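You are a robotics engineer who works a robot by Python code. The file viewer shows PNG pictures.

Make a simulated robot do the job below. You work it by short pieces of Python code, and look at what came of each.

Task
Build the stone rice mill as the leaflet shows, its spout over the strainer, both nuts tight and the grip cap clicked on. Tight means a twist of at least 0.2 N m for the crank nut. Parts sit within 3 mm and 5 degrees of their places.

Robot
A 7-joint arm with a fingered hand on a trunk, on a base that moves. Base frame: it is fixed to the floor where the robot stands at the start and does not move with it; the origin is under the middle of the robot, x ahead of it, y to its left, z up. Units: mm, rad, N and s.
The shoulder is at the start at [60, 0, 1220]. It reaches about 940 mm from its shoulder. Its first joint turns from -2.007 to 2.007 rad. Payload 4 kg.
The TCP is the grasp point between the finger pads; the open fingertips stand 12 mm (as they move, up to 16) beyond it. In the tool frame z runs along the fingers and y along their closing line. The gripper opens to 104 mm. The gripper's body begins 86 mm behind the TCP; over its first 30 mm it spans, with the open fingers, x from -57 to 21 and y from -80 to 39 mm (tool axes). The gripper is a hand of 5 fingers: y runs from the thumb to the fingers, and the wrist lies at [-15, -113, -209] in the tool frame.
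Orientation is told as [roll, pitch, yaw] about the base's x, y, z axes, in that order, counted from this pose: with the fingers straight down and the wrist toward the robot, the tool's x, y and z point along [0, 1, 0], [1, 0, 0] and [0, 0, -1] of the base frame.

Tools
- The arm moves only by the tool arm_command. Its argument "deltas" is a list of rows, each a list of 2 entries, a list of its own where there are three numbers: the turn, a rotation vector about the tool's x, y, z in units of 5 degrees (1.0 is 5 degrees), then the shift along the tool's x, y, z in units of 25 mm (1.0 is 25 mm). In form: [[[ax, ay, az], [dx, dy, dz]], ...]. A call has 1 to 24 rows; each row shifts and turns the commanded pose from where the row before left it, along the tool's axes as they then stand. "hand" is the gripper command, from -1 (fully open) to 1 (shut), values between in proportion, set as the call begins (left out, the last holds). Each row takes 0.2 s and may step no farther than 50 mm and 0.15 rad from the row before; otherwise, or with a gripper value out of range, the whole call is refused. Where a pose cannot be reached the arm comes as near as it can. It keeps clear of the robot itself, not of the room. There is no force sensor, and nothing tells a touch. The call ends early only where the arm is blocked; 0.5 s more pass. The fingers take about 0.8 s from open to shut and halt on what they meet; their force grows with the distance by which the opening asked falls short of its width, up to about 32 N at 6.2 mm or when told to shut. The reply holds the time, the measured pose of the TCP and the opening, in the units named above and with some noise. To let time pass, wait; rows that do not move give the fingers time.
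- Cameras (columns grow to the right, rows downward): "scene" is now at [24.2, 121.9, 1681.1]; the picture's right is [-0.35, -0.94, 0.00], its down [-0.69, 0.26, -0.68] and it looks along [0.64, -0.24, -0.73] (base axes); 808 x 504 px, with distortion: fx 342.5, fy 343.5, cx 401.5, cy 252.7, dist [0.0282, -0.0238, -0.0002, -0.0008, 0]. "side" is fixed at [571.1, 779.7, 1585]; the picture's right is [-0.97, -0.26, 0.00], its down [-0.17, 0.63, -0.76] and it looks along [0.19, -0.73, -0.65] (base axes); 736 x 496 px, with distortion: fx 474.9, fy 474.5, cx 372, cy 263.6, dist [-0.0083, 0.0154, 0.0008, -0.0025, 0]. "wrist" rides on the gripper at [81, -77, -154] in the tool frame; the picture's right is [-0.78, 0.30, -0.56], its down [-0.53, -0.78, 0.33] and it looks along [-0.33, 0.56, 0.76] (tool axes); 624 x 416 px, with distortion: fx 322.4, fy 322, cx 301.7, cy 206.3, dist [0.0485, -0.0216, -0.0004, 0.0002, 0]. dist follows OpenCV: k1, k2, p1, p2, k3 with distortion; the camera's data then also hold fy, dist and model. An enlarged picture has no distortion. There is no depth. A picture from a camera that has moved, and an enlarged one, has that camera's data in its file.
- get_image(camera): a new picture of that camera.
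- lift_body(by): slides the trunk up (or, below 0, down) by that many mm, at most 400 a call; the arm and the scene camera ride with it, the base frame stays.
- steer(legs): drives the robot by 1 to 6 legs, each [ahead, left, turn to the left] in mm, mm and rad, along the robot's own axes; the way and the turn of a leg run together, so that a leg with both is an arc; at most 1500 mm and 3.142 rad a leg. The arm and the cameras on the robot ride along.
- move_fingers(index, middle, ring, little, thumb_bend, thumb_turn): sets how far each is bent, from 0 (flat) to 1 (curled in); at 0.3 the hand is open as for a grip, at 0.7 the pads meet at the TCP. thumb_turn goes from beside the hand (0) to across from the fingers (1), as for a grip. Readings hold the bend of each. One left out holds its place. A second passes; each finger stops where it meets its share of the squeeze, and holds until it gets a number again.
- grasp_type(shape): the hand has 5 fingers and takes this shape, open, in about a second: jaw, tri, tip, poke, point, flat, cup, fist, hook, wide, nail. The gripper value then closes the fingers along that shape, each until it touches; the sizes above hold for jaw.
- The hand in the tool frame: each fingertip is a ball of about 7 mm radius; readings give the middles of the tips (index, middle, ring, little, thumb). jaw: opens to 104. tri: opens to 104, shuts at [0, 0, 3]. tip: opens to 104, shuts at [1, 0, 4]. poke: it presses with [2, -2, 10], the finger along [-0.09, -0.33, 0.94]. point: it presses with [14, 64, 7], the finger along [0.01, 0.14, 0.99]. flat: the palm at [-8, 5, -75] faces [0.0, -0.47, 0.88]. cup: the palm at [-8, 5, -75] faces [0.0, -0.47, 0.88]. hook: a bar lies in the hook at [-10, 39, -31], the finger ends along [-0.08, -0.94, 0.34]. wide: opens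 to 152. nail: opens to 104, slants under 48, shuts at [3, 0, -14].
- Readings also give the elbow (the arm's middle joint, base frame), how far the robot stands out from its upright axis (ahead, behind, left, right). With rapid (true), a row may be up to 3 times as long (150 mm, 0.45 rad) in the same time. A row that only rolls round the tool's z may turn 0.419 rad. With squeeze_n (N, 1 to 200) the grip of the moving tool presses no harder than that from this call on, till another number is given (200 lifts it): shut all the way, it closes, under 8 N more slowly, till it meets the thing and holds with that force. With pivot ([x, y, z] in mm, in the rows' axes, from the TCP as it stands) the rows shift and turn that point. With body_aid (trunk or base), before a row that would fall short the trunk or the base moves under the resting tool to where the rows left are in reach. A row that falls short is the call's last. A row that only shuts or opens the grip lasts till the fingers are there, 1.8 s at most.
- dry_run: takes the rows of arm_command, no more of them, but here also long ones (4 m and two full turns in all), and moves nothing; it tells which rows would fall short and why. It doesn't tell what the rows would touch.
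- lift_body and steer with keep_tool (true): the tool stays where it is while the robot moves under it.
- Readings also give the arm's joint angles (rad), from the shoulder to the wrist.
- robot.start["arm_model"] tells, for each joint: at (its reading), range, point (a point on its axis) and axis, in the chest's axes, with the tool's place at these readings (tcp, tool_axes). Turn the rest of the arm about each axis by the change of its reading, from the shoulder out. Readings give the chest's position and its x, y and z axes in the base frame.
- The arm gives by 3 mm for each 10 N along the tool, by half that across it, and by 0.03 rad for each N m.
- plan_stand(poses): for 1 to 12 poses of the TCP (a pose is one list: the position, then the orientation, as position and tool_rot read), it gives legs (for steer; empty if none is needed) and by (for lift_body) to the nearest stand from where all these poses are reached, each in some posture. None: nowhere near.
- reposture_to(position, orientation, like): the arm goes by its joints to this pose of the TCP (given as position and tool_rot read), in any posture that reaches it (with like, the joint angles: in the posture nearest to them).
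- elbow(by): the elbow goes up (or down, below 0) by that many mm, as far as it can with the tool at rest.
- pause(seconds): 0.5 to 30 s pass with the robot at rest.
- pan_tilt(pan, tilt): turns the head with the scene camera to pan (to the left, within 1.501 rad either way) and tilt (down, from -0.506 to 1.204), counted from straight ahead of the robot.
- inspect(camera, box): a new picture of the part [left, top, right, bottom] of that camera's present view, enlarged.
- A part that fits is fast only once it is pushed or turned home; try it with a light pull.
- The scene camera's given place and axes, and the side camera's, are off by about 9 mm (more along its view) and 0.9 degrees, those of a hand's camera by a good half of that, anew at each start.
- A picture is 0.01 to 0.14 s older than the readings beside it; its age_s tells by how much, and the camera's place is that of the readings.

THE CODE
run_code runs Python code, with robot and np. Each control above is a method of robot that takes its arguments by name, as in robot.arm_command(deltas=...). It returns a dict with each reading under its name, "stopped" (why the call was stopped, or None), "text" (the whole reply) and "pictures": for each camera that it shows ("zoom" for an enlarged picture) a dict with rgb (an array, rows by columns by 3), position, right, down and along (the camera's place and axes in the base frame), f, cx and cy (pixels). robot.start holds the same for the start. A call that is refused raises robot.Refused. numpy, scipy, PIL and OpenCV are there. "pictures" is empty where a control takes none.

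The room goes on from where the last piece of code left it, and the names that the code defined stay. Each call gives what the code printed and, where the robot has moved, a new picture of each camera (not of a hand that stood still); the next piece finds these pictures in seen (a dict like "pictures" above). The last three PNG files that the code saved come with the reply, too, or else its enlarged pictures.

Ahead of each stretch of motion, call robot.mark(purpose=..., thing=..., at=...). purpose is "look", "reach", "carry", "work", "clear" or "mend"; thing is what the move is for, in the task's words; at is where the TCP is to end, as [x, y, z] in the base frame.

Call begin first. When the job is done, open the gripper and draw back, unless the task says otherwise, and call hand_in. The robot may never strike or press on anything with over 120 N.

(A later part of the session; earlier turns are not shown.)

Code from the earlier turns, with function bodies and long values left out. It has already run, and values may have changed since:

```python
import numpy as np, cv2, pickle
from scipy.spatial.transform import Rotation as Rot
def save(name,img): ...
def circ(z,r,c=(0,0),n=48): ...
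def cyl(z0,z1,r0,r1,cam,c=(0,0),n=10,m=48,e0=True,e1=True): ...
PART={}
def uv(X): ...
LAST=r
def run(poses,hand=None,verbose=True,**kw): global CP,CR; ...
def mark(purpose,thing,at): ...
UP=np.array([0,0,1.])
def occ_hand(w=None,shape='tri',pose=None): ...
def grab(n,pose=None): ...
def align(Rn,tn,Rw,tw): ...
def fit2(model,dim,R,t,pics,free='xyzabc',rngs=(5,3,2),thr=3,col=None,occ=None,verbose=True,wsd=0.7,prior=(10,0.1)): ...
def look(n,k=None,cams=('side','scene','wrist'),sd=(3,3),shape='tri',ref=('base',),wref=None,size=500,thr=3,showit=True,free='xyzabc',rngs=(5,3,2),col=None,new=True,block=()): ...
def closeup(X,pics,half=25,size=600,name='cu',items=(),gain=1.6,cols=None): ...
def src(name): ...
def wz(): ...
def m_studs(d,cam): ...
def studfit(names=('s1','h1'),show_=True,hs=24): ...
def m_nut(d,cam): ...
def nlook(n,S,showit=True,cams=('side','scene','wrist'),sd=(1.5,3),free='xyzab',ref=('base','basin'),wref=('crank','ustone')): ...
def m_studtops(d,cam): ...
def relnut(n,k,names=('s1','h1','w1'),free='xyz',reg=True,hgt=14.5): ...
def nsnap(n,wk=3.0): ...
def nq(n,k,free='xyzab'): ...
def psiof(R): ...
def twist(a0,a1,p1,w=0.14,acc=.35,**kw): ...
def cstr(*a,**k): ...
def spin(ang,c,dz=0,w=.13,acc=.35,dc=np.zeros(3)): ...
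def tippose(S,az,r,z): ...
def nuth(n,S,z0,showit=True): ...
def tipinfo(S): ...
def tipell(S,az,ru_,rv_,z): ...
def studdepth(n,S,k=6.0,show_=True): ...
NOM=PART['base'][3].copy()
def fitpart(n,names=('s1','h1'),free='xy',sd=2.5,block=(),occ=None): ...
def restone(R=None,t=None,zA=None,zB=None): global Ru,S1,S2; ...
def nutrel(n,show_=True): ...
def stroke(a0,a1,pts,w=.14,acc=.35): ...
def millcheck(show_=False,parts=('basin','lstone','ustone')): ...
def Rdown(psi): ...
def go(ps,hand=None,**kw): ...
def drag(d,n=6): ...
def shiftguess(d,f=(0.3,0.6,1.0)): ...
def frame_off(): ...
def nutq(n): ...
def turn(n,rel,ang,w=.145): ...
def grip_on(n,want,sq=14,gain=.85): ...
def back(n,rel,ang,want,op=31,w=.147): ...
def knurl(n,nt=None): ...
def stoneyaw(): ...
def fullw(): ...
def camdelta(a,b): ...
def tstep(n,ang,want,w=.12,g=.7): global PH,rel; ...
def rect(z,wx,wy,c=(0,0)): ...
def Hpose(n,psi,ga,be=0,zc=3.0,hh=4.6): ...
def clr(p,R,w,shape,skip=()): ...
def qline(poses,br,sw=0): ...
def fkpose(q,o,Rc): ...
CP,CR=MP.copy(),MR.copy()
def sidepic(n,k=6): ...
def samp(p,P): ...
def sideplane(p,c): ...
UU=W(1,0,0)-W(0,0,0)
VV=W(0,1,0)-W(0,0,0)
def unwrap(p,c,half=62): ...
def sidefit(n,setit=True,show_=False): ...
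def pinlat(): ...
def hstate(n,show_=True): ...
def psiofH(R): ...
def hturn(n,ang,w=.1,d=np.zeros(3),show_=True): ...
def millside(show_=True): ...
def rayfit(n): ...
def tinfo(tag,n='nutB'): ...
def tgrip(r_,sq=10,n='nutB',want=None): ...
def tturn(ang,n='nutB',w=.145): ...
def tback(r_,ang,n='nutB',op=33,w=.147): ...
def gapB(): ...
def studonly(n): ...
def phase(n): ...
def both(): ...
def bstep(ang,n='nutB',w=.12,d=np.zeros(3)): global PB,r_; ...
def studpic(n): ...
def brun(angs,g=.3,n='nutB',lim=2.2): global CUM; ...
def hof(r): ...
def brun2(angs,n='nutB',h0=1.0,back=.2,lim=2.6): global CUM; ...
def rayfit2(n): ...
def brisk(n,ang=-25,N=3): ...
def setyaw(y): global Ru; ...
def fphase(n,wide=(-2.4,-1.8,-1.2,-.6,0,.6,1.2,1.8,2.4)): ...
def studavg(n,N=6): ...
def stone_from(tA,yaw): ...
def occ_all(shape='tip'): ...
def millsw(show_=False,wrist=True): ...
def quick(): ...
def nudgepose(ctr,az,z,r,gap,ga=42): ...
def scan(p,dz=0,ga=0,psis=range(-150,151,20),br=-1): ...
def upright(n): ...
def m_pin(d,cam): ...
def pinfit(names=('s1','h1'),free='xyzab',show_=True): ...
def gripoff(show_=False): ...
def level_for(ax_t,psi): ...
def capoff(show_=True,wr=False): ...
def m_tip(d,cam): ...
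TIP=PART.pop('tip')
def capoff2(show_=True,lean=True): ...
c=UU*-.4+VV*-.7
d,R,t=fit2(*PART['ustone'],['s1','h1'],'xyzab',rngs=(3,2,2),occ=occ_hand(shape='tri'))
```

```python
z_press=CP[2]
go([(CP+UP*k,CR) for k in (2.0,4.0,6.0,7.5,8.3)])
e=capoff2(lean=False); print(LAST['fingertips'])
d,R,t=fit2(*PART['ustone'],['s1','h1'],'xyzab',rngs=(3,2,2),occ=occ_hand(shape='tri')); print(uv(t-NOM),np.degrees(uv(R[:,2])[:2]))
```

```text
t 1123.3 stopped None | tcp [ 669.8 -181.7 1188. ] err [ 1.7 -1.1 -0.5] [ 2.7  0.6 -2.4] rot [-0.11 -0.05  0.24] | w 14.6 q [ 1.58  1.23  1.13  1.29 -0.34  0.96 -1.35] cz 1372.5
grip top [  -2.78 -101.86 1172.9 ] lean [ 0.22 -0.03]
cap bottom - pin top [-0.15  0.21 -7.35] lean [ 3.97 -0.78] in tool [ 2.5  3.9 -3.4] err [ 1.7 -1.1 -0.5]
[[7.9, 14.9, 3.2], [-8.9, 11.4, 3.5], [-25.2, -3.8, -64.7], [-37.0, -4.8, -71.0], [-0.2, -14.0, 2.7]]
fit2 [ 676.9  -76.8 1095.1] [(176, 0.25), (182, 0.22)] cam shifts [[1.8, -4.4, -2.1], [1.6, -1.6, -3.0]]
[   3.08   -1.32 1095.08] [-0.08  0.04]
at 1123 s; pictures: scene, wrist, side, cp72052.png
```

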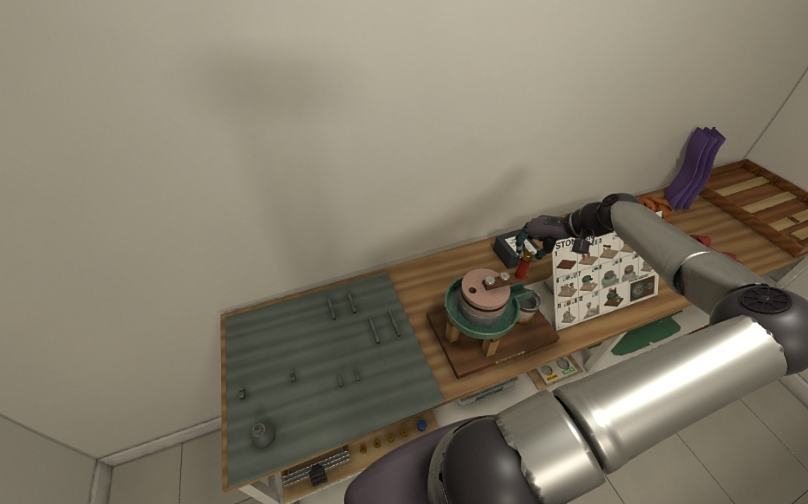

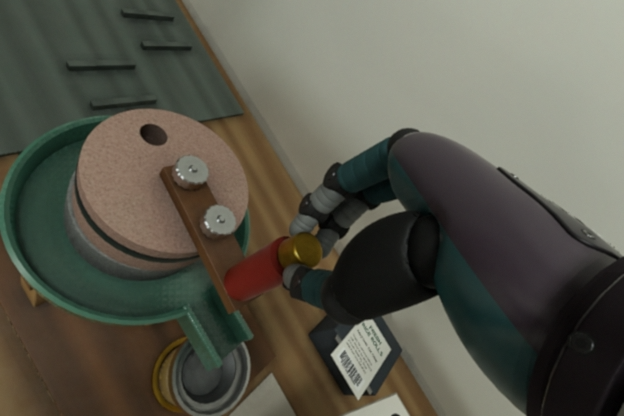

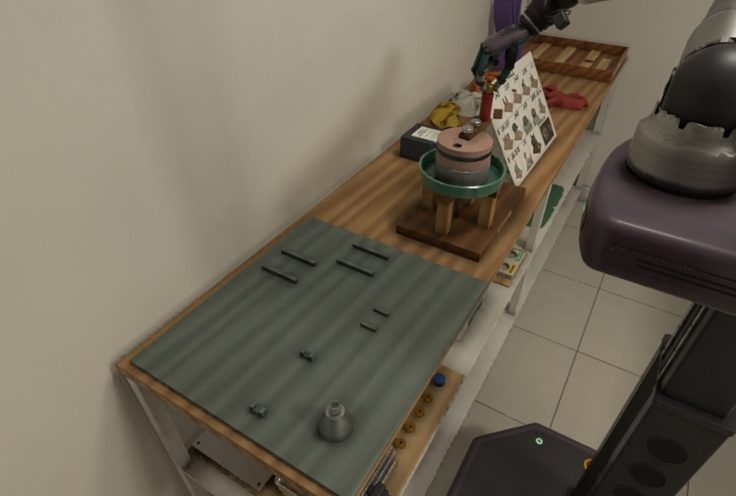

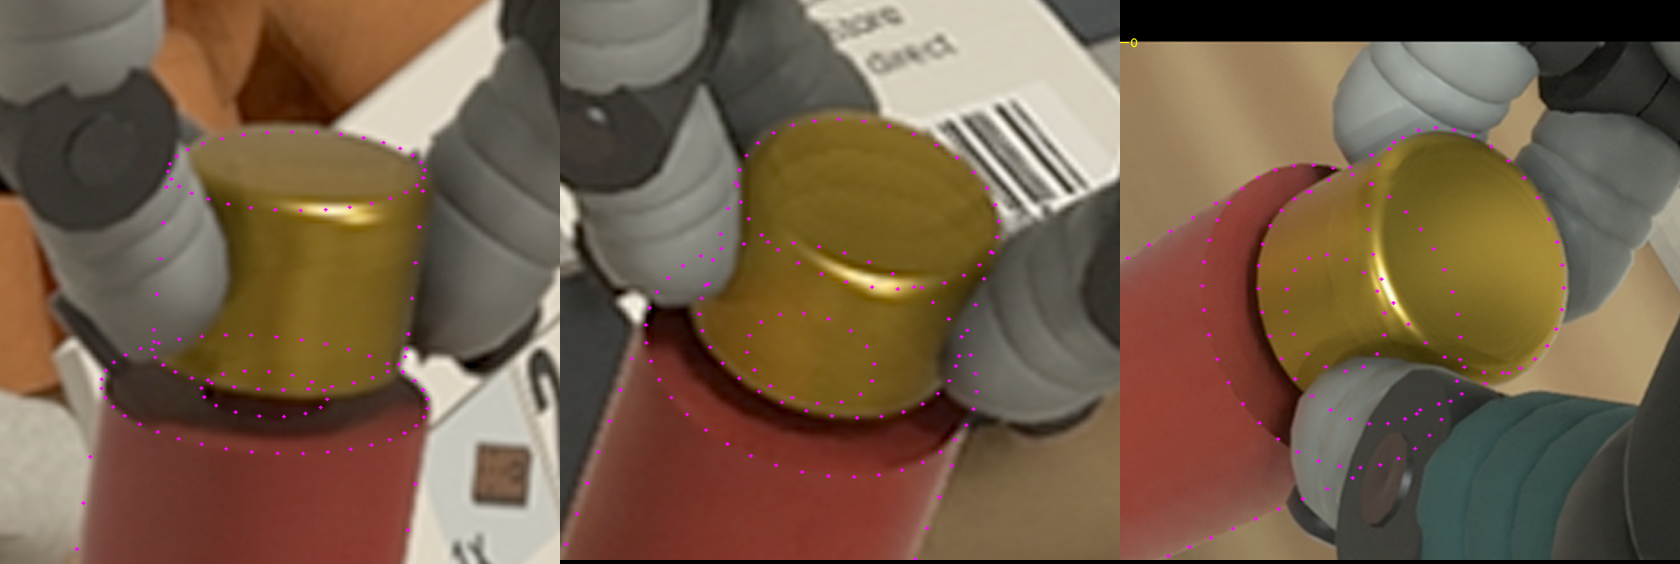

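```python
mark('work','grip cap',CP+UP*12)
go([(CP+UP*k,CR) for k in (2.5,6,9.5,12)])
def m_cap2(d,cam): return [cyl(-15,-1.0,d['r'],d['r'],cam,n=9,m=40,e1=False),(circ(-.35,d['r']-.35,n=40),None)]
e=capoff2(lean=True); print(LAST['fingertips'])
```

```text
t 1124.5 stopped None | tcp [ 669.5 -179.7 1200.5] err [ 1.4  0.9 -0.1] [2.2 0.8 0.6] rot [-0.08 -0.07  0.29] | w 14.6 q [ 1.59  1.2   1.14  1.29 -0.33  0.97 -1.34] cz 1372.5
grip top [  -2.87 -101.84 1172.87] lean [0.09 0.11]
cap bottom - pin top [0.08 0.99 6.27] lean [ 4.54 -0.77] in tool [ 1.2  3.8 -4.6] err [ 1.4  0.9 -0.1]
[[7.9, 14.9, 3.2], [-8.9, 11.4, 3.5], [-25.2, -3.8, -64.7], [-37.0, -4.8, -71.0], [-0.2, -14.0, 2.7]]
at 1125 s; pictures: scene, wrist, side, cp72101.png
```

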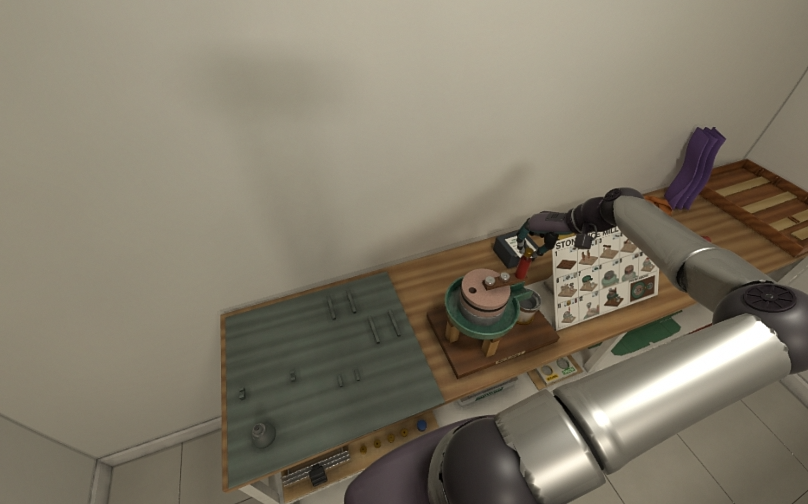

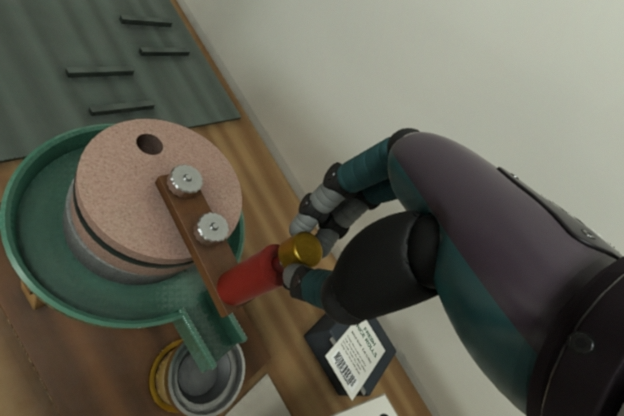

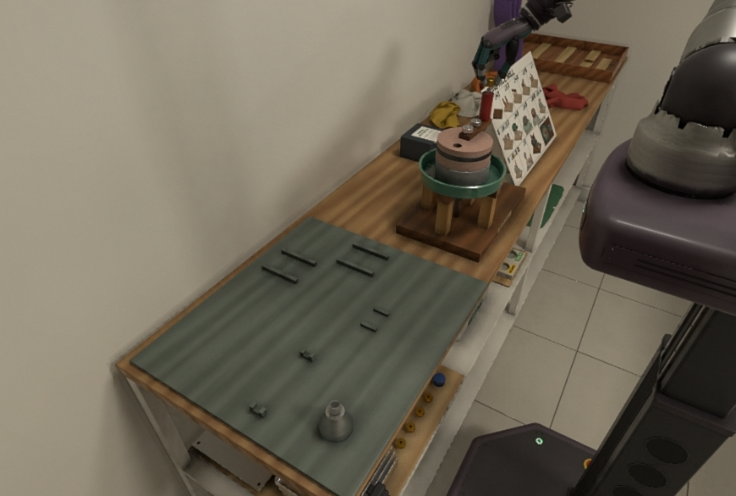

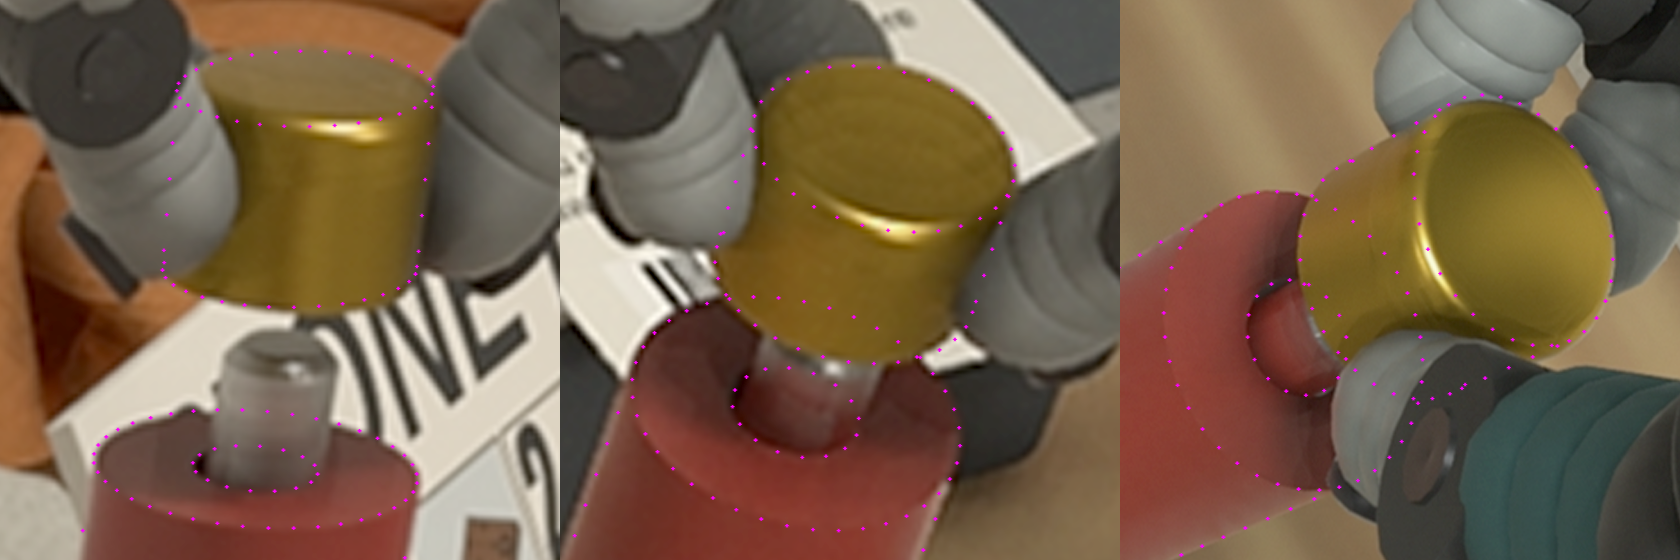

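```python
oc=occ_hand(shape='tri'); oc=oc.copy(); oc[:,3]-=1.5
def m_cap2(d,cam): return [cyl(-d['h'],-1.2,d['r'],d['r'],cam,n=9,m=40,e1=False),(circ(-.35,d['r']-.35,n=40),None)]
m,d,R,t=PART['cap']
for h,r in[(15,10.6),(15.6,10.6),(16,10.5),(16.4,10.5)]:
    d2,R2,t2=fit2(m_cap2,{'h':h,'r':r},np.eye(3),t+UP*.3-UU*.8,['s1','h1','w1'],'xyzab',rngs=(3,2,2),occ=oc,wsd=.5)
    print(h,r,uv(t2-R2[:,2]*h-TIP[3]).round(2),np.degrees(uv(R2[:,2])[:2]).round(2))
    if h==16: PART['capx']=(m_cap2,d2,R2,t2)
save('tip3',closeup(t-UP*7,['s1','h1','w1'],18,560,None,['capx'],gain=1.4)); CAPX=PART.pop('capx')
```

```text
fit2 [ 671.1 -176.4 1206. ] [(52, 0.4), (51, 0.28), (45, 0.42)] cam shifts [[3.2, -9.7, -3.2], [4.0, -4.6, -5.9], [2.1, -0.2, -2.1]]
15 10.6 [0.7  1.06 6.93] [0.87 0.88]
fit2 [ 671.2 -176.7 1206.1] [(51, 0.44), (52, 0.35), (45, 0.28)] cam shifts [[2.0, -6.0, -2.0], [2.1, -2.6, -3.3], [1.1, -0.0, -1.1]]
15.6 10.6 [0.77 1.16 6.44] [ 0.89 -0.7 ]
fit2 [ 671.  -176.9 1206.3] [(53, 0.26), (53, 0.27), (46, 0.23)] cam shifts [[1.7, -4.9, -1.6], [1.8, -2.2, -2.8], [0.8, 0.0, -0.7]]
16 10.5 [0.83 1.34 6.24] [ 0.1  -1.76]
fit2 [ 671.  -177.  1206.4] [(53, 0.28), (55, 0.31), (44, 0.2)] cam shifts [[-0.4, 1.8, 0.7], [-0.1, -0.1, -0.3], [-0.1, 0.0, 0.2]]
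16.4 10.5 [1.01 1.37 5.9 ] [-0.51 -2.38]
at 1125 s; pictures: tip3.png
```

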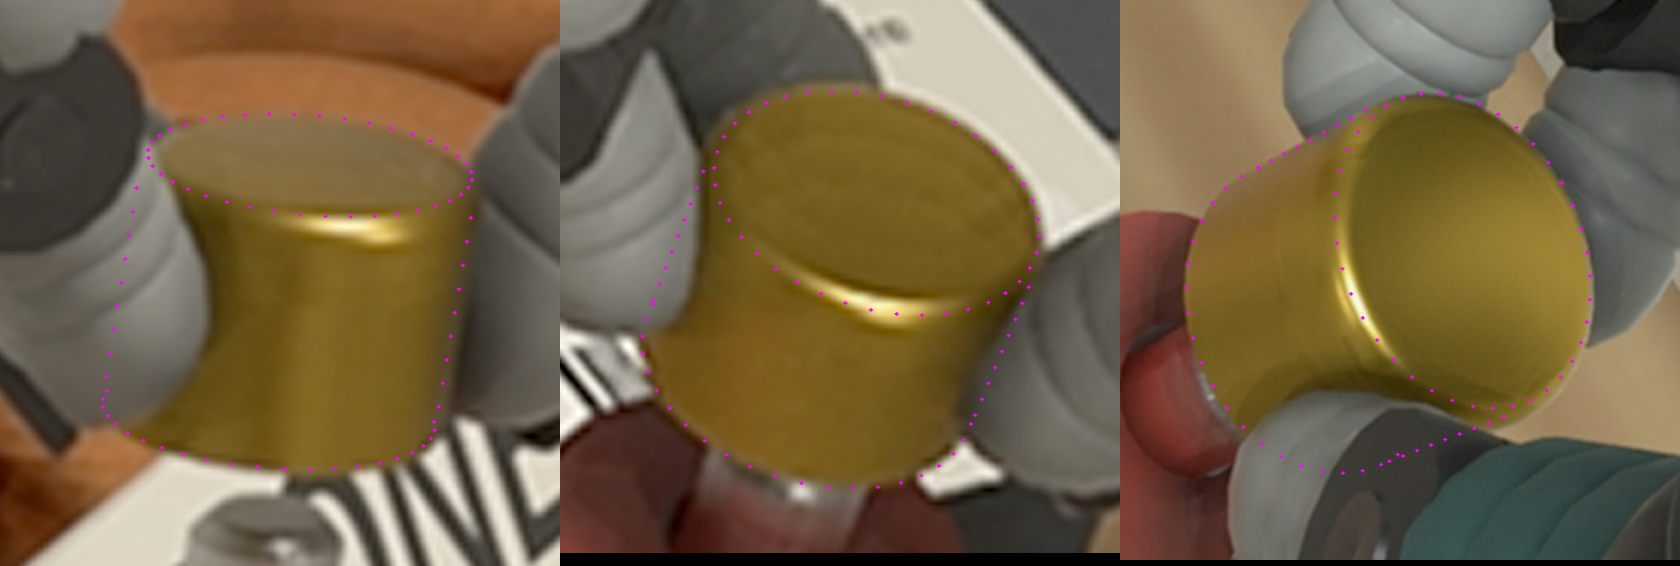

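```python
PART['cap']=(m_cap2,{'h':16.2,'r':10.55},CAPX[2],CAPX[3]); grab('cap')
s=src('capoff2').replace('Rg[:,2]*15','Rg[:,2]*16.2').replace("oc=occ_hand(shape='tri') ","oc=occ_hand(shape='tri').copy(); oc[:,3]-=1.0")
exec(s)
Rn=Rot.from_rotvec(np.cross(UP,VV*np.radians(-1.3))).as_matrix()
bot=TIP[3]+UU*.65+VV*1.1+UP*6.1
p,R=align(Rn,bot,np.eye(3),TIP[3]+UP*1.5)
go([((CP+p)/2,R),(p,R)]+[(p-UP*k,R) for k in (2,4.2,6.5,8.5,10)])
e=capoff2(lean=True); print(LAST['fingertips'])
```

```text
t 1126.2 stopped None | tcp [ 668.3 -182.5 1186.4] err [ 0.9 -1.1  0.3] [2.2 0.5 1.3] rot [-0.05  0.17  0.33] | w 14.5 q [ 1.58  1.22  1.12  1.31 -0.35  0.94 -1.35] cz 1372.5
grip top [  -2.79 -101.85 1172.91] lean [ 0.21 -0.05]
cap bottom - pin top [-0.9   0.13 -8.31] lean [ 2.76 -1.85] in tool [ 2.5  4.6 -5.4] err [ 0.9 -1.1  0.3]
[[7.9, 14.9, 3.2], [-8.9, 11.4, 3.5], [-25.2, -3.8, -64.7], [-37.0, -4.8, -71.0], [-0.2, -14.0, 2.7]]
at 1126 s; pictures: scene, wrist, side, cp72146.png
```

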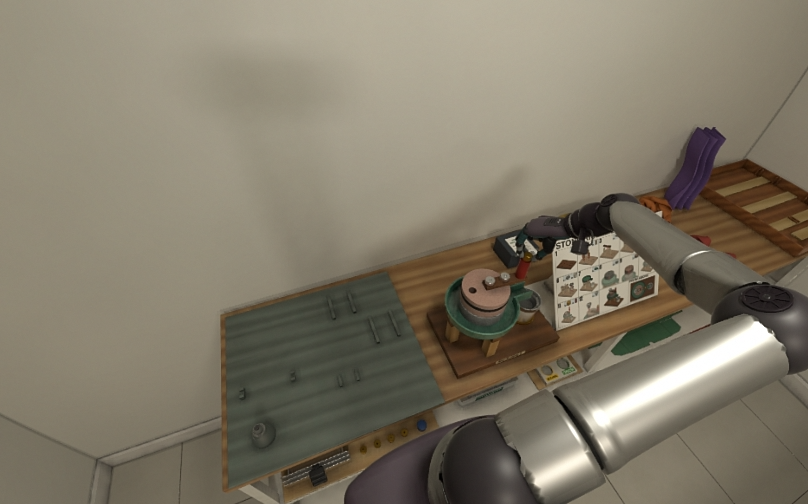

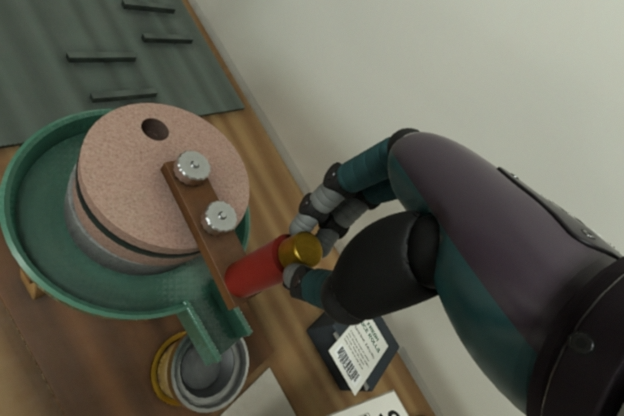

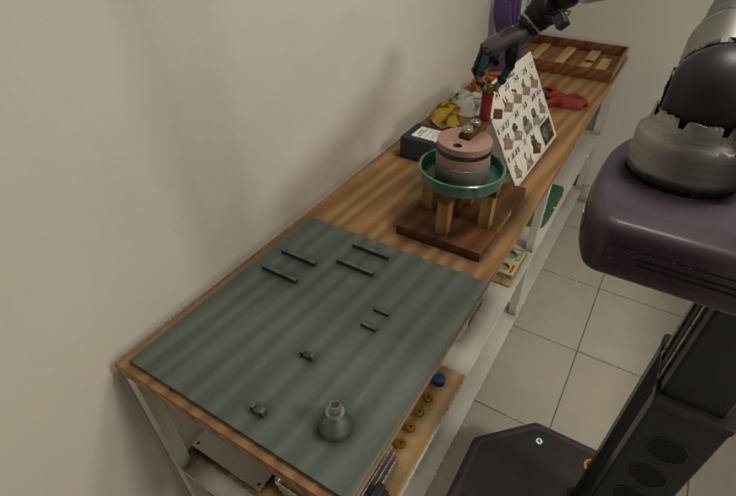

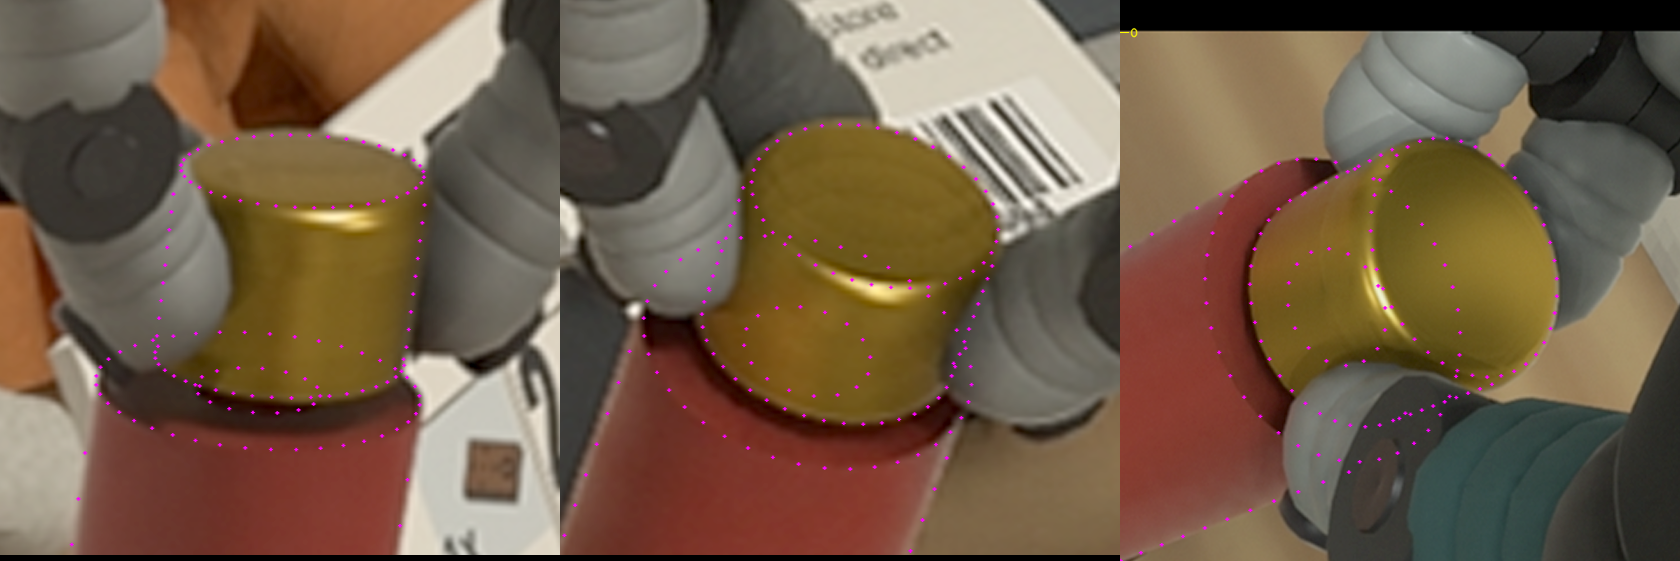

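```python
run([(CP,CR)],hand=1.0,squeeze_n=26)
print(LAST['fingertips'])
z0=CP.copy()
go([(z0+UU*.5-UP*k,CR) for k in (2,4,6,7.5,8.5)])
e=capoff2(lean=True); print(LAST['fingertips'])
d,R,t=fit2(*PART['ustone'],['s1','h1'],'xyzab',rngs=(3,2,2),occ=occ_hand(shape='tri')); print(uv(t-NOM),np.degrees(uv(R[:,2])[:2]))
```

```text
t 1127.1 stopped None | tcp [ 668.4 -182.7 1186.2] err [ 1.  -1.2  0.1] [2.3 0.3 1.2] rot [-0.06  0.17  0.32] | w 11.8 q [ 1.58  1.22  1.12  1.31 -0.35  0.94 -1.35] cz 1372.5
[[9.1, 14.2, 3.8], [-7.9, 12.1, 3.9], [-25.2, -3.8, -64.7], [-36.6, -5.8, -70.8], [-2.8, -11.9, 2.3]]
t 1128.7 stopped None | tcp [ 668.4 -182.6 1181.9] err [ 0.4 -1.2  4.4] [ 1.5 -2.3  4.1] rot [ 0.05 -0.08  0.15] | w 11.7 q [ 1.58  1.23  1.11  1.3  -0.35  0.93 -1.36] cz 1372.6
grip top [  -2.94 -102.07 1172.57] lean [ 0.31 -0.25]
cap bottom - pin top [ -0.62   0.19 -10.54] lean [ 3.3  -1.21] in tool [ 2.4  5.  -7.2] err [ 0.4 -1.2  4.4]
[[9.0, 15.5, 4.3], [-8.7, 7.5, 1.6], [-24.7, -4.5, -66.2], [-37.5, -4.8, -70.9], [0.7, -11.1, 1.6]]
fit2 [ 676.9  -76.8 1095. ] [(178, 0.28), (180, 0.23)] cam shifts [[1.7, -4.2, -2.0], [1.7, -1.6, -3.1]]
[   3.08   -1.36 1095.02] [-0.07  0.04]
at 1129 s; pictures: scene, wrist, side, cp72181.png
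```

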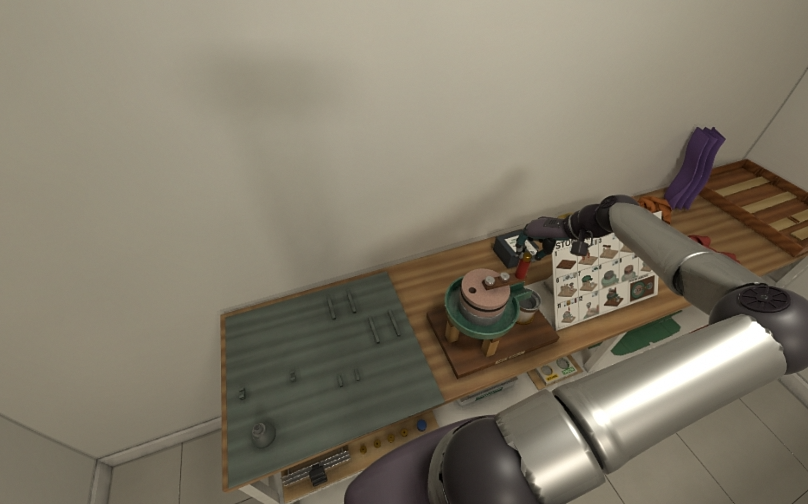

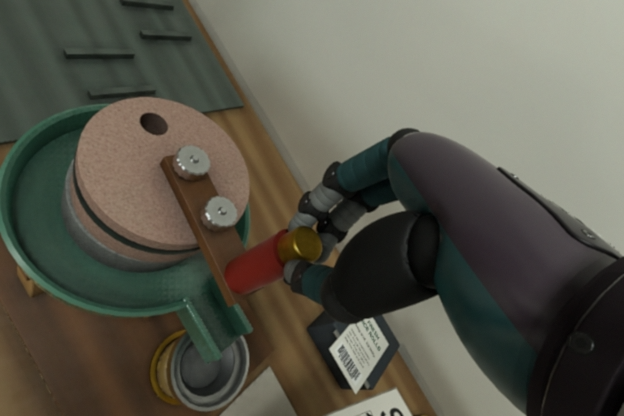

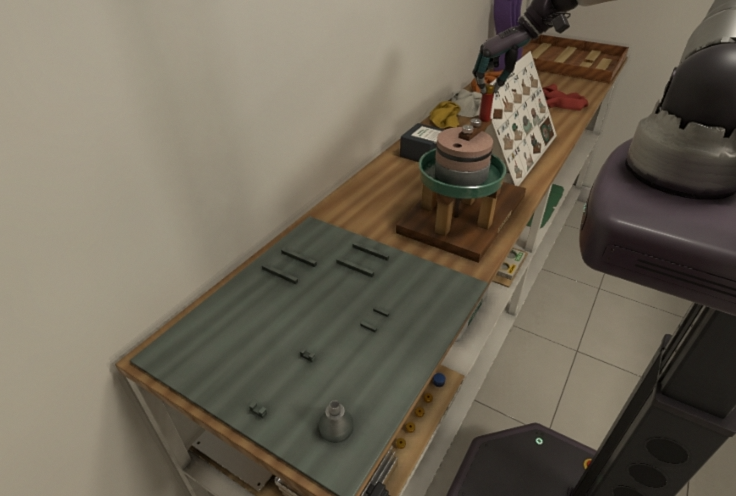

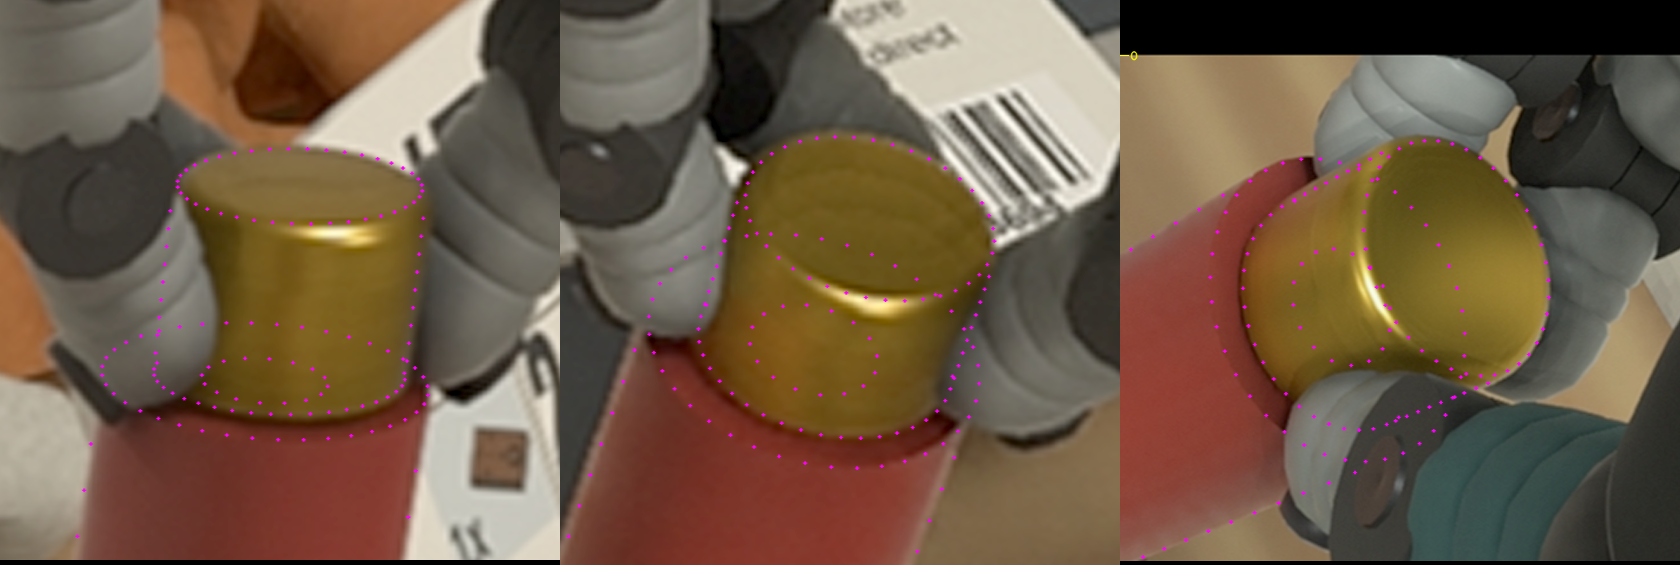

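```python
z1=CP.copy()
go([(z1+UP*k,CR) for k in (2,4,6,7.3,8)])
e=capoff2(lean=True); print(LAST['fingertips'])
d,R,t=fit2(*PART['ustone'],['s1','h1'],'xyzab',rngs=(3,2,2),occ=occ_hand(shape='tri')); print(uv(t-NOM),np.degrees(uv(R[:,2])[:2]))
```

```text
t 1129.8 stopped None | tcp [ 668.5 -183.7 1183.6] err [ 0.5 -2.2 -1.9] [ 0.3 -1.7 -2.1] rot [-0.08  0.33  0.24] | w 10.6 q [ 1.58  1.22  1.11  1.31 -0.35  0.93 -1.35] cz 1371.9
grip top [  -3.47 -101.36 1173.54] lean [ 0.5  -0.51]
cap bottom - pin top [ -0.59   0.46 -11.04] lean [ 3.19 -1.95] in tool [ 4.3  5.3 -6. ] err [ 0.5 -2.2 -1.9]
[[9.0, 15.5, 4.3], [-8.7, 7.5, 1.6], [-24.7, -4.5, -66.2], [-37.5, -4.8, -70.9], [-0.3, -11.5, 1.8]]
fit2 [ 676.8  -76.6 1095. ] [(179, 0.28), (179, 0.25)] cam shifts [[1.7, -4.3, -2.0], [1.7, -1.6, -3.1]]
[   3.01   -1.2  1095.03] [-0.09  0.1 ]
at 1130 s; pictures: scene, wrist, side, cp72213.png
```

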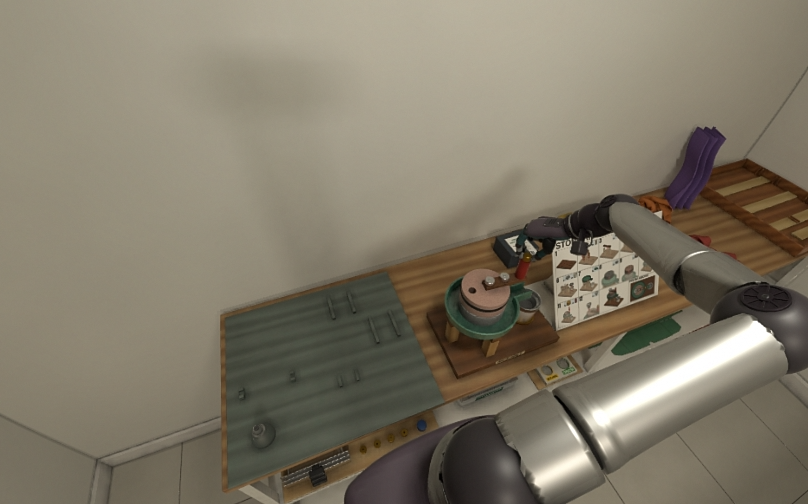

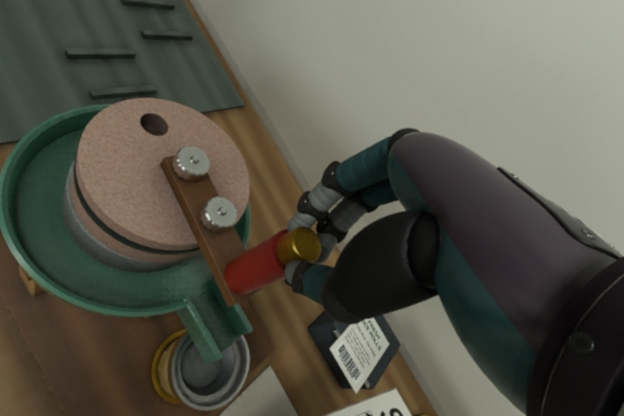

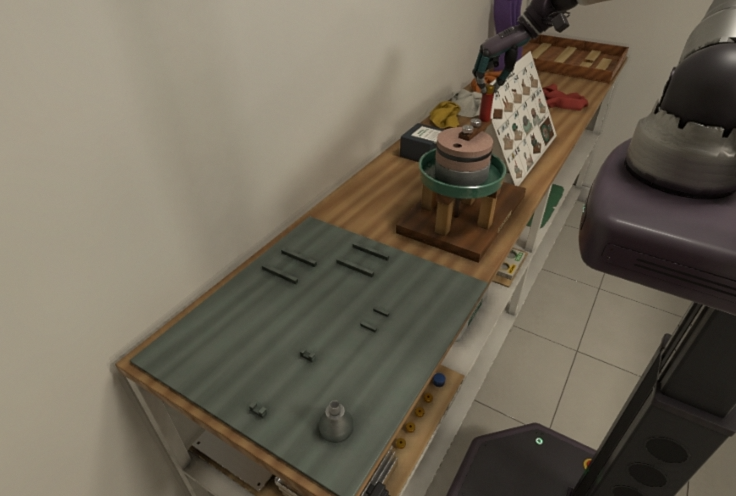

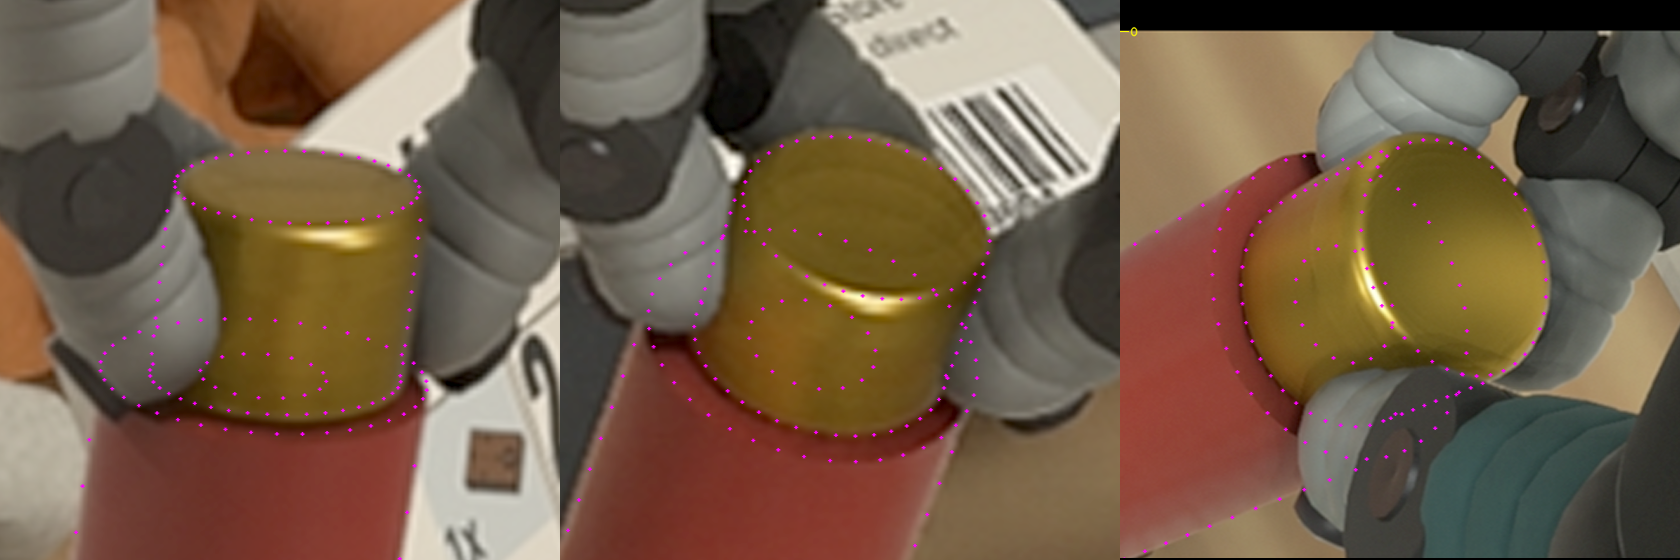

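```python
go([(CP+UP*k,CR) for k in (1.2,2.2)])
e=capoff2(lean=True); print(LAST['fingertips'])
d,R,t=fit2(*PART['ustone'],['s1','h1'],'xyzab',rngs=(3,2,2),occ=occ_hand(shape='tri')); print(uv(t-NOM),np.degrees(uv(R[:,2])[:2]))
print(uv(PART['cap'][3]-NOM))
```

```text
t 1130.5 stopped None | tcp [ 669.  -182.5 1184.2] err [ 1.  -1.  -3.6] [ 1.6 -0.5 -3.7] rot [-0.16  0.43  0.36] | w 10.7 q [ 1.58  1.22  1.11  1.31 -0.35  0.94 -1.35] cz 1372.1
grip top [  -2.77 -103.12 1173.18] lean [ 1.11 -2.19]
cap bottom - pin top [ -1.78   3.14 -10.16] lean [ 3.64 -1.28] in tool [ 4.3  4.5 -6. ] err [ 1.  -1.  -3.6]
[[9.0, 15.5, 4.3], [-8.7, 7.5, 1.6], [-24.7, -4.5, -66.2], [-37.5, -4.8, -70.9], [0.3, -11.9, 2.1]]
fit2 [ 676.7  -76.3 1095.3] [(178, 0.34), (180, 0.27)] cam shifts [[1.5, -3.7, -1.7], [1.9, -1.8, -3.4]]
[   2.93   -0.87 1095.33] [-0.03  0.35]
[  -3.85 -101.11 1190.42]
at 1131 s; pictures: scene, wrist, side, cp72241.png
```

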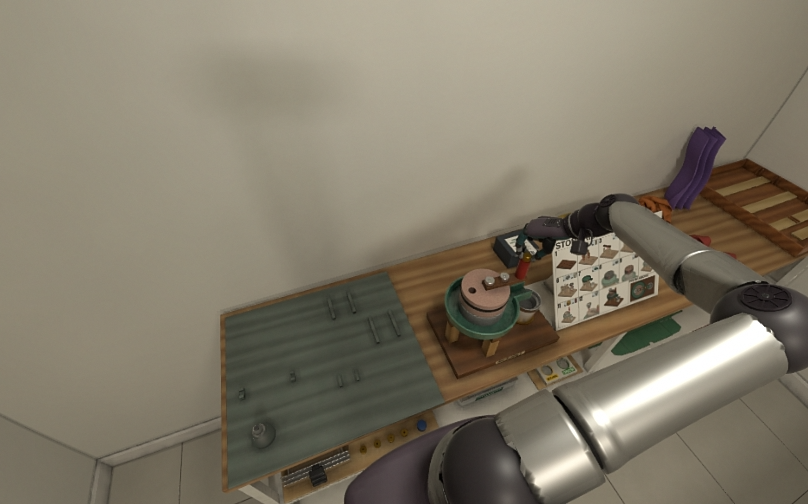

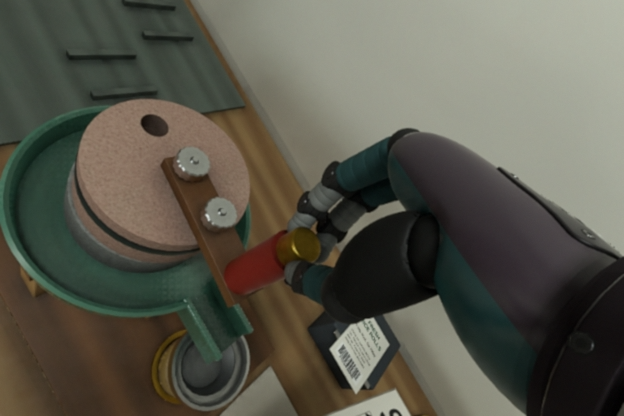

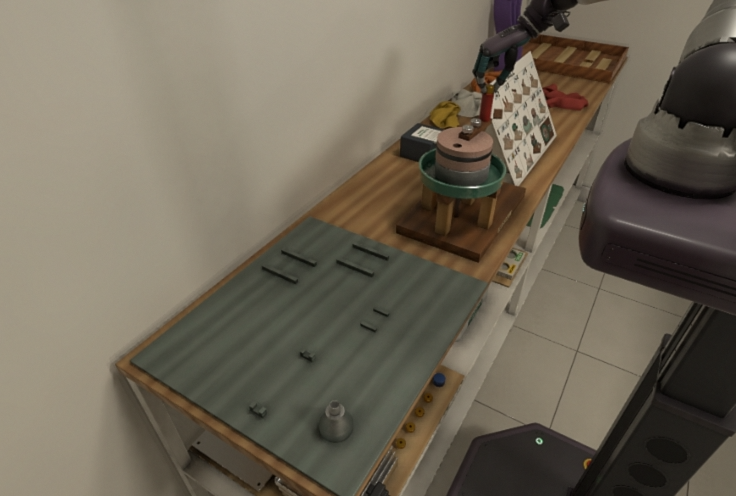

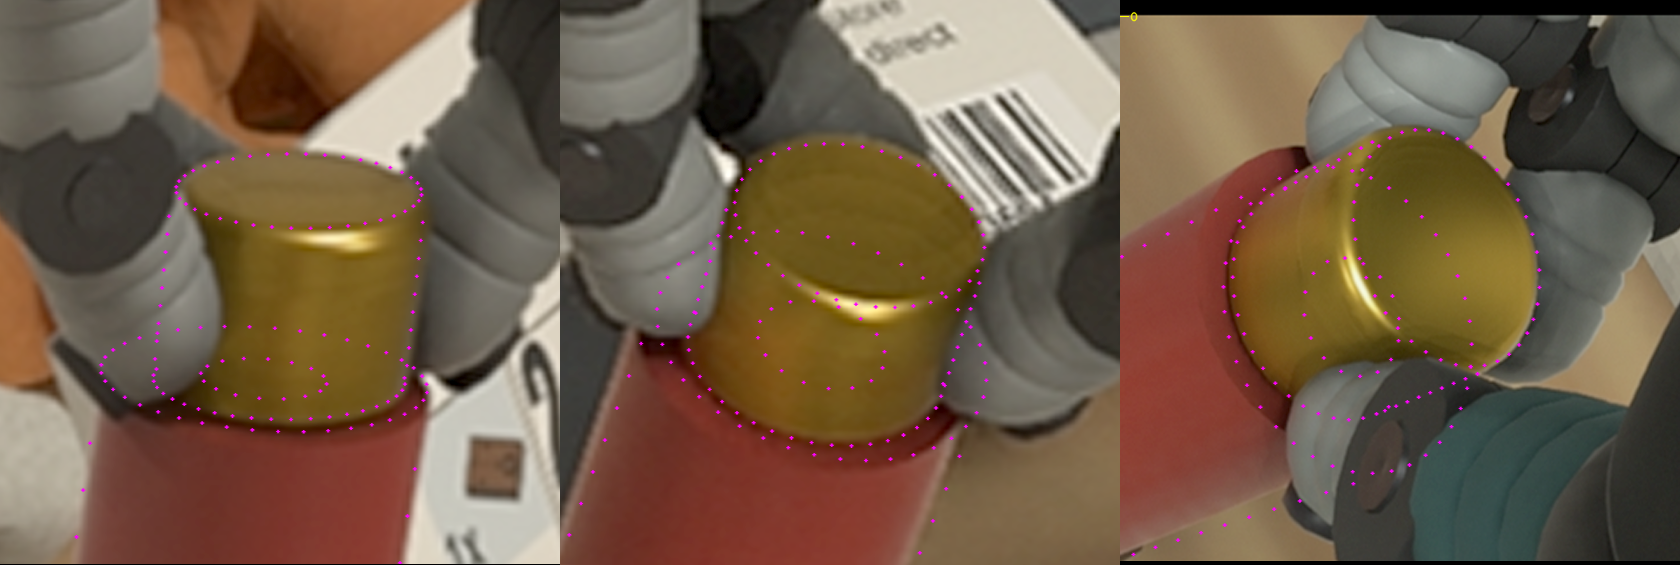

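```python
print(PART['funnel'][1]); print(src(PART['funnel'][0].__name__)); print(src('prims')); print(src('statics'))
look('funnel',cams=('side','scene'),sd=(3,0.01),shape=None,ref=None,free='xyz')
print(uv(PART['funnel'][3]))
```

```text
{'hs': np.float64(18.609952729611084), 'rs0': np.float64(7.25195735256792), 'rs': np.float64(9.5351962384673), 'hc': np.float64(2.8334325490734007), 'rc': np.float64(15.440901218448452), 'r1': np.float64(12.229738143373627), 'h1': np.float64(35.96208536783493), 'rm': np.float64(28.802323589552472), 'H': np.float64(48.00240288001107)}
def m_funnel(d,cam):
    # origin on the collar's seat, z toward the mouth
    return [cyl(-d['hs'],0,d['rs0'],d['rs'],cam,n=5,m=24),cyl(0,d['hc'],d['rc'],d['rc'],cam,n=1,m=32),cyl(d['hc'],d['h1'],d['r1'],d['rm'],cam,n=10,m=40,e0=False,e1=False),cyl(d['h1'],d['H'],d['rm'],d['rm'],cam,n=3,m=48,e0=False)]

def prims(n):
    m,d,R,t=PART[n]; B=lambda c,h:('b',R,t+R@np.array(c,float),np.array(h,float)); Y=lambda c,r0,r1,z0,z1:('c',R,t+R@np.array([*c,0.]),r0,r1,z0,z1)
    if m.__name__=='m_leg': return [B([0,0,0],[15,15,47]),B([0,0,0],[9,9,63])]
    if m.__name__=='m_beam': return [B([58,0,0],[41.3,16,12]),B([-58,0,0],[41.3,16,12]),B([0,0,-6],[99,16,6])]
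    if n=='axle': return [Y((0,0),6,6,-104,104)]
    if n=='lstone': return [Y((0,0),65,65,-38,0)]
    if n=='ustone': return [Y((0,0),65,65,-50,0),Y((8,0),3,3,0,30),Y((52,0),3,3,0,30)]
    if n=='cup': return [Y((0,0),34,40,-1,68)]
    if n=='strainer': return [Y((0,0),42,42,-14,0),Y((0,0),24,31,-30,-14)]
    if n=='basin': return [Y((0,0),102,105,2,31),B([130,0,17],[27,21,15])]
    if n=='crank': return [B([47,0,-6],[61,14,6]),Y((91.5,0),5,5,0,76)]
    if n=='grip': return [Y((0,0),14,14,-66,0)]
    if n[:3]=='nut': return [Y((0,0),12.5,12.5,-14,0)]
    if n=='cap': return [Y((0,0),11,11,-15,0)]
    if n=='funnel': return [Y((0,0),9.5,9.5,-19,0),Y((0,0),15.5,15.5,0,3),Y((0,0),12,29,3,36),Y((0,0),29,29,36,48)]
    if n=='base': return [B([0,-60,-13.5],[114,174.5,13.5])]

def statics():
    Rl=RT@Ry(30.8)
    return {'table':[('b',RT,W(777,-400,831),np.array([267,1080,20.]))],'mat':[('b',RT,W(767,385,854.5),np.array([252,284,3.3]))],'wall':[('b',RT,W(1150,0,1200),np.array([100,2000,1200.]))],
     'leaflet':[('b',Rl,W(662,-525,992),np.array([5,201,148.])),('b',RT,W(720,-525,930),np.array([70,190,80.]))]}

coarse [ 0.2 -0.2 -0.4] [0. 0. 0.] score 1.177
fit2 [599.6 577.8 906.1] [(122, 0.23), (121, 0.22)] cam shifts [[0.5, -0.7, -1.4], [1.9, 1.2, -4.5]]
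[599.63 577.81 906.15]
at 1131 s; pictures: c723072.png
```

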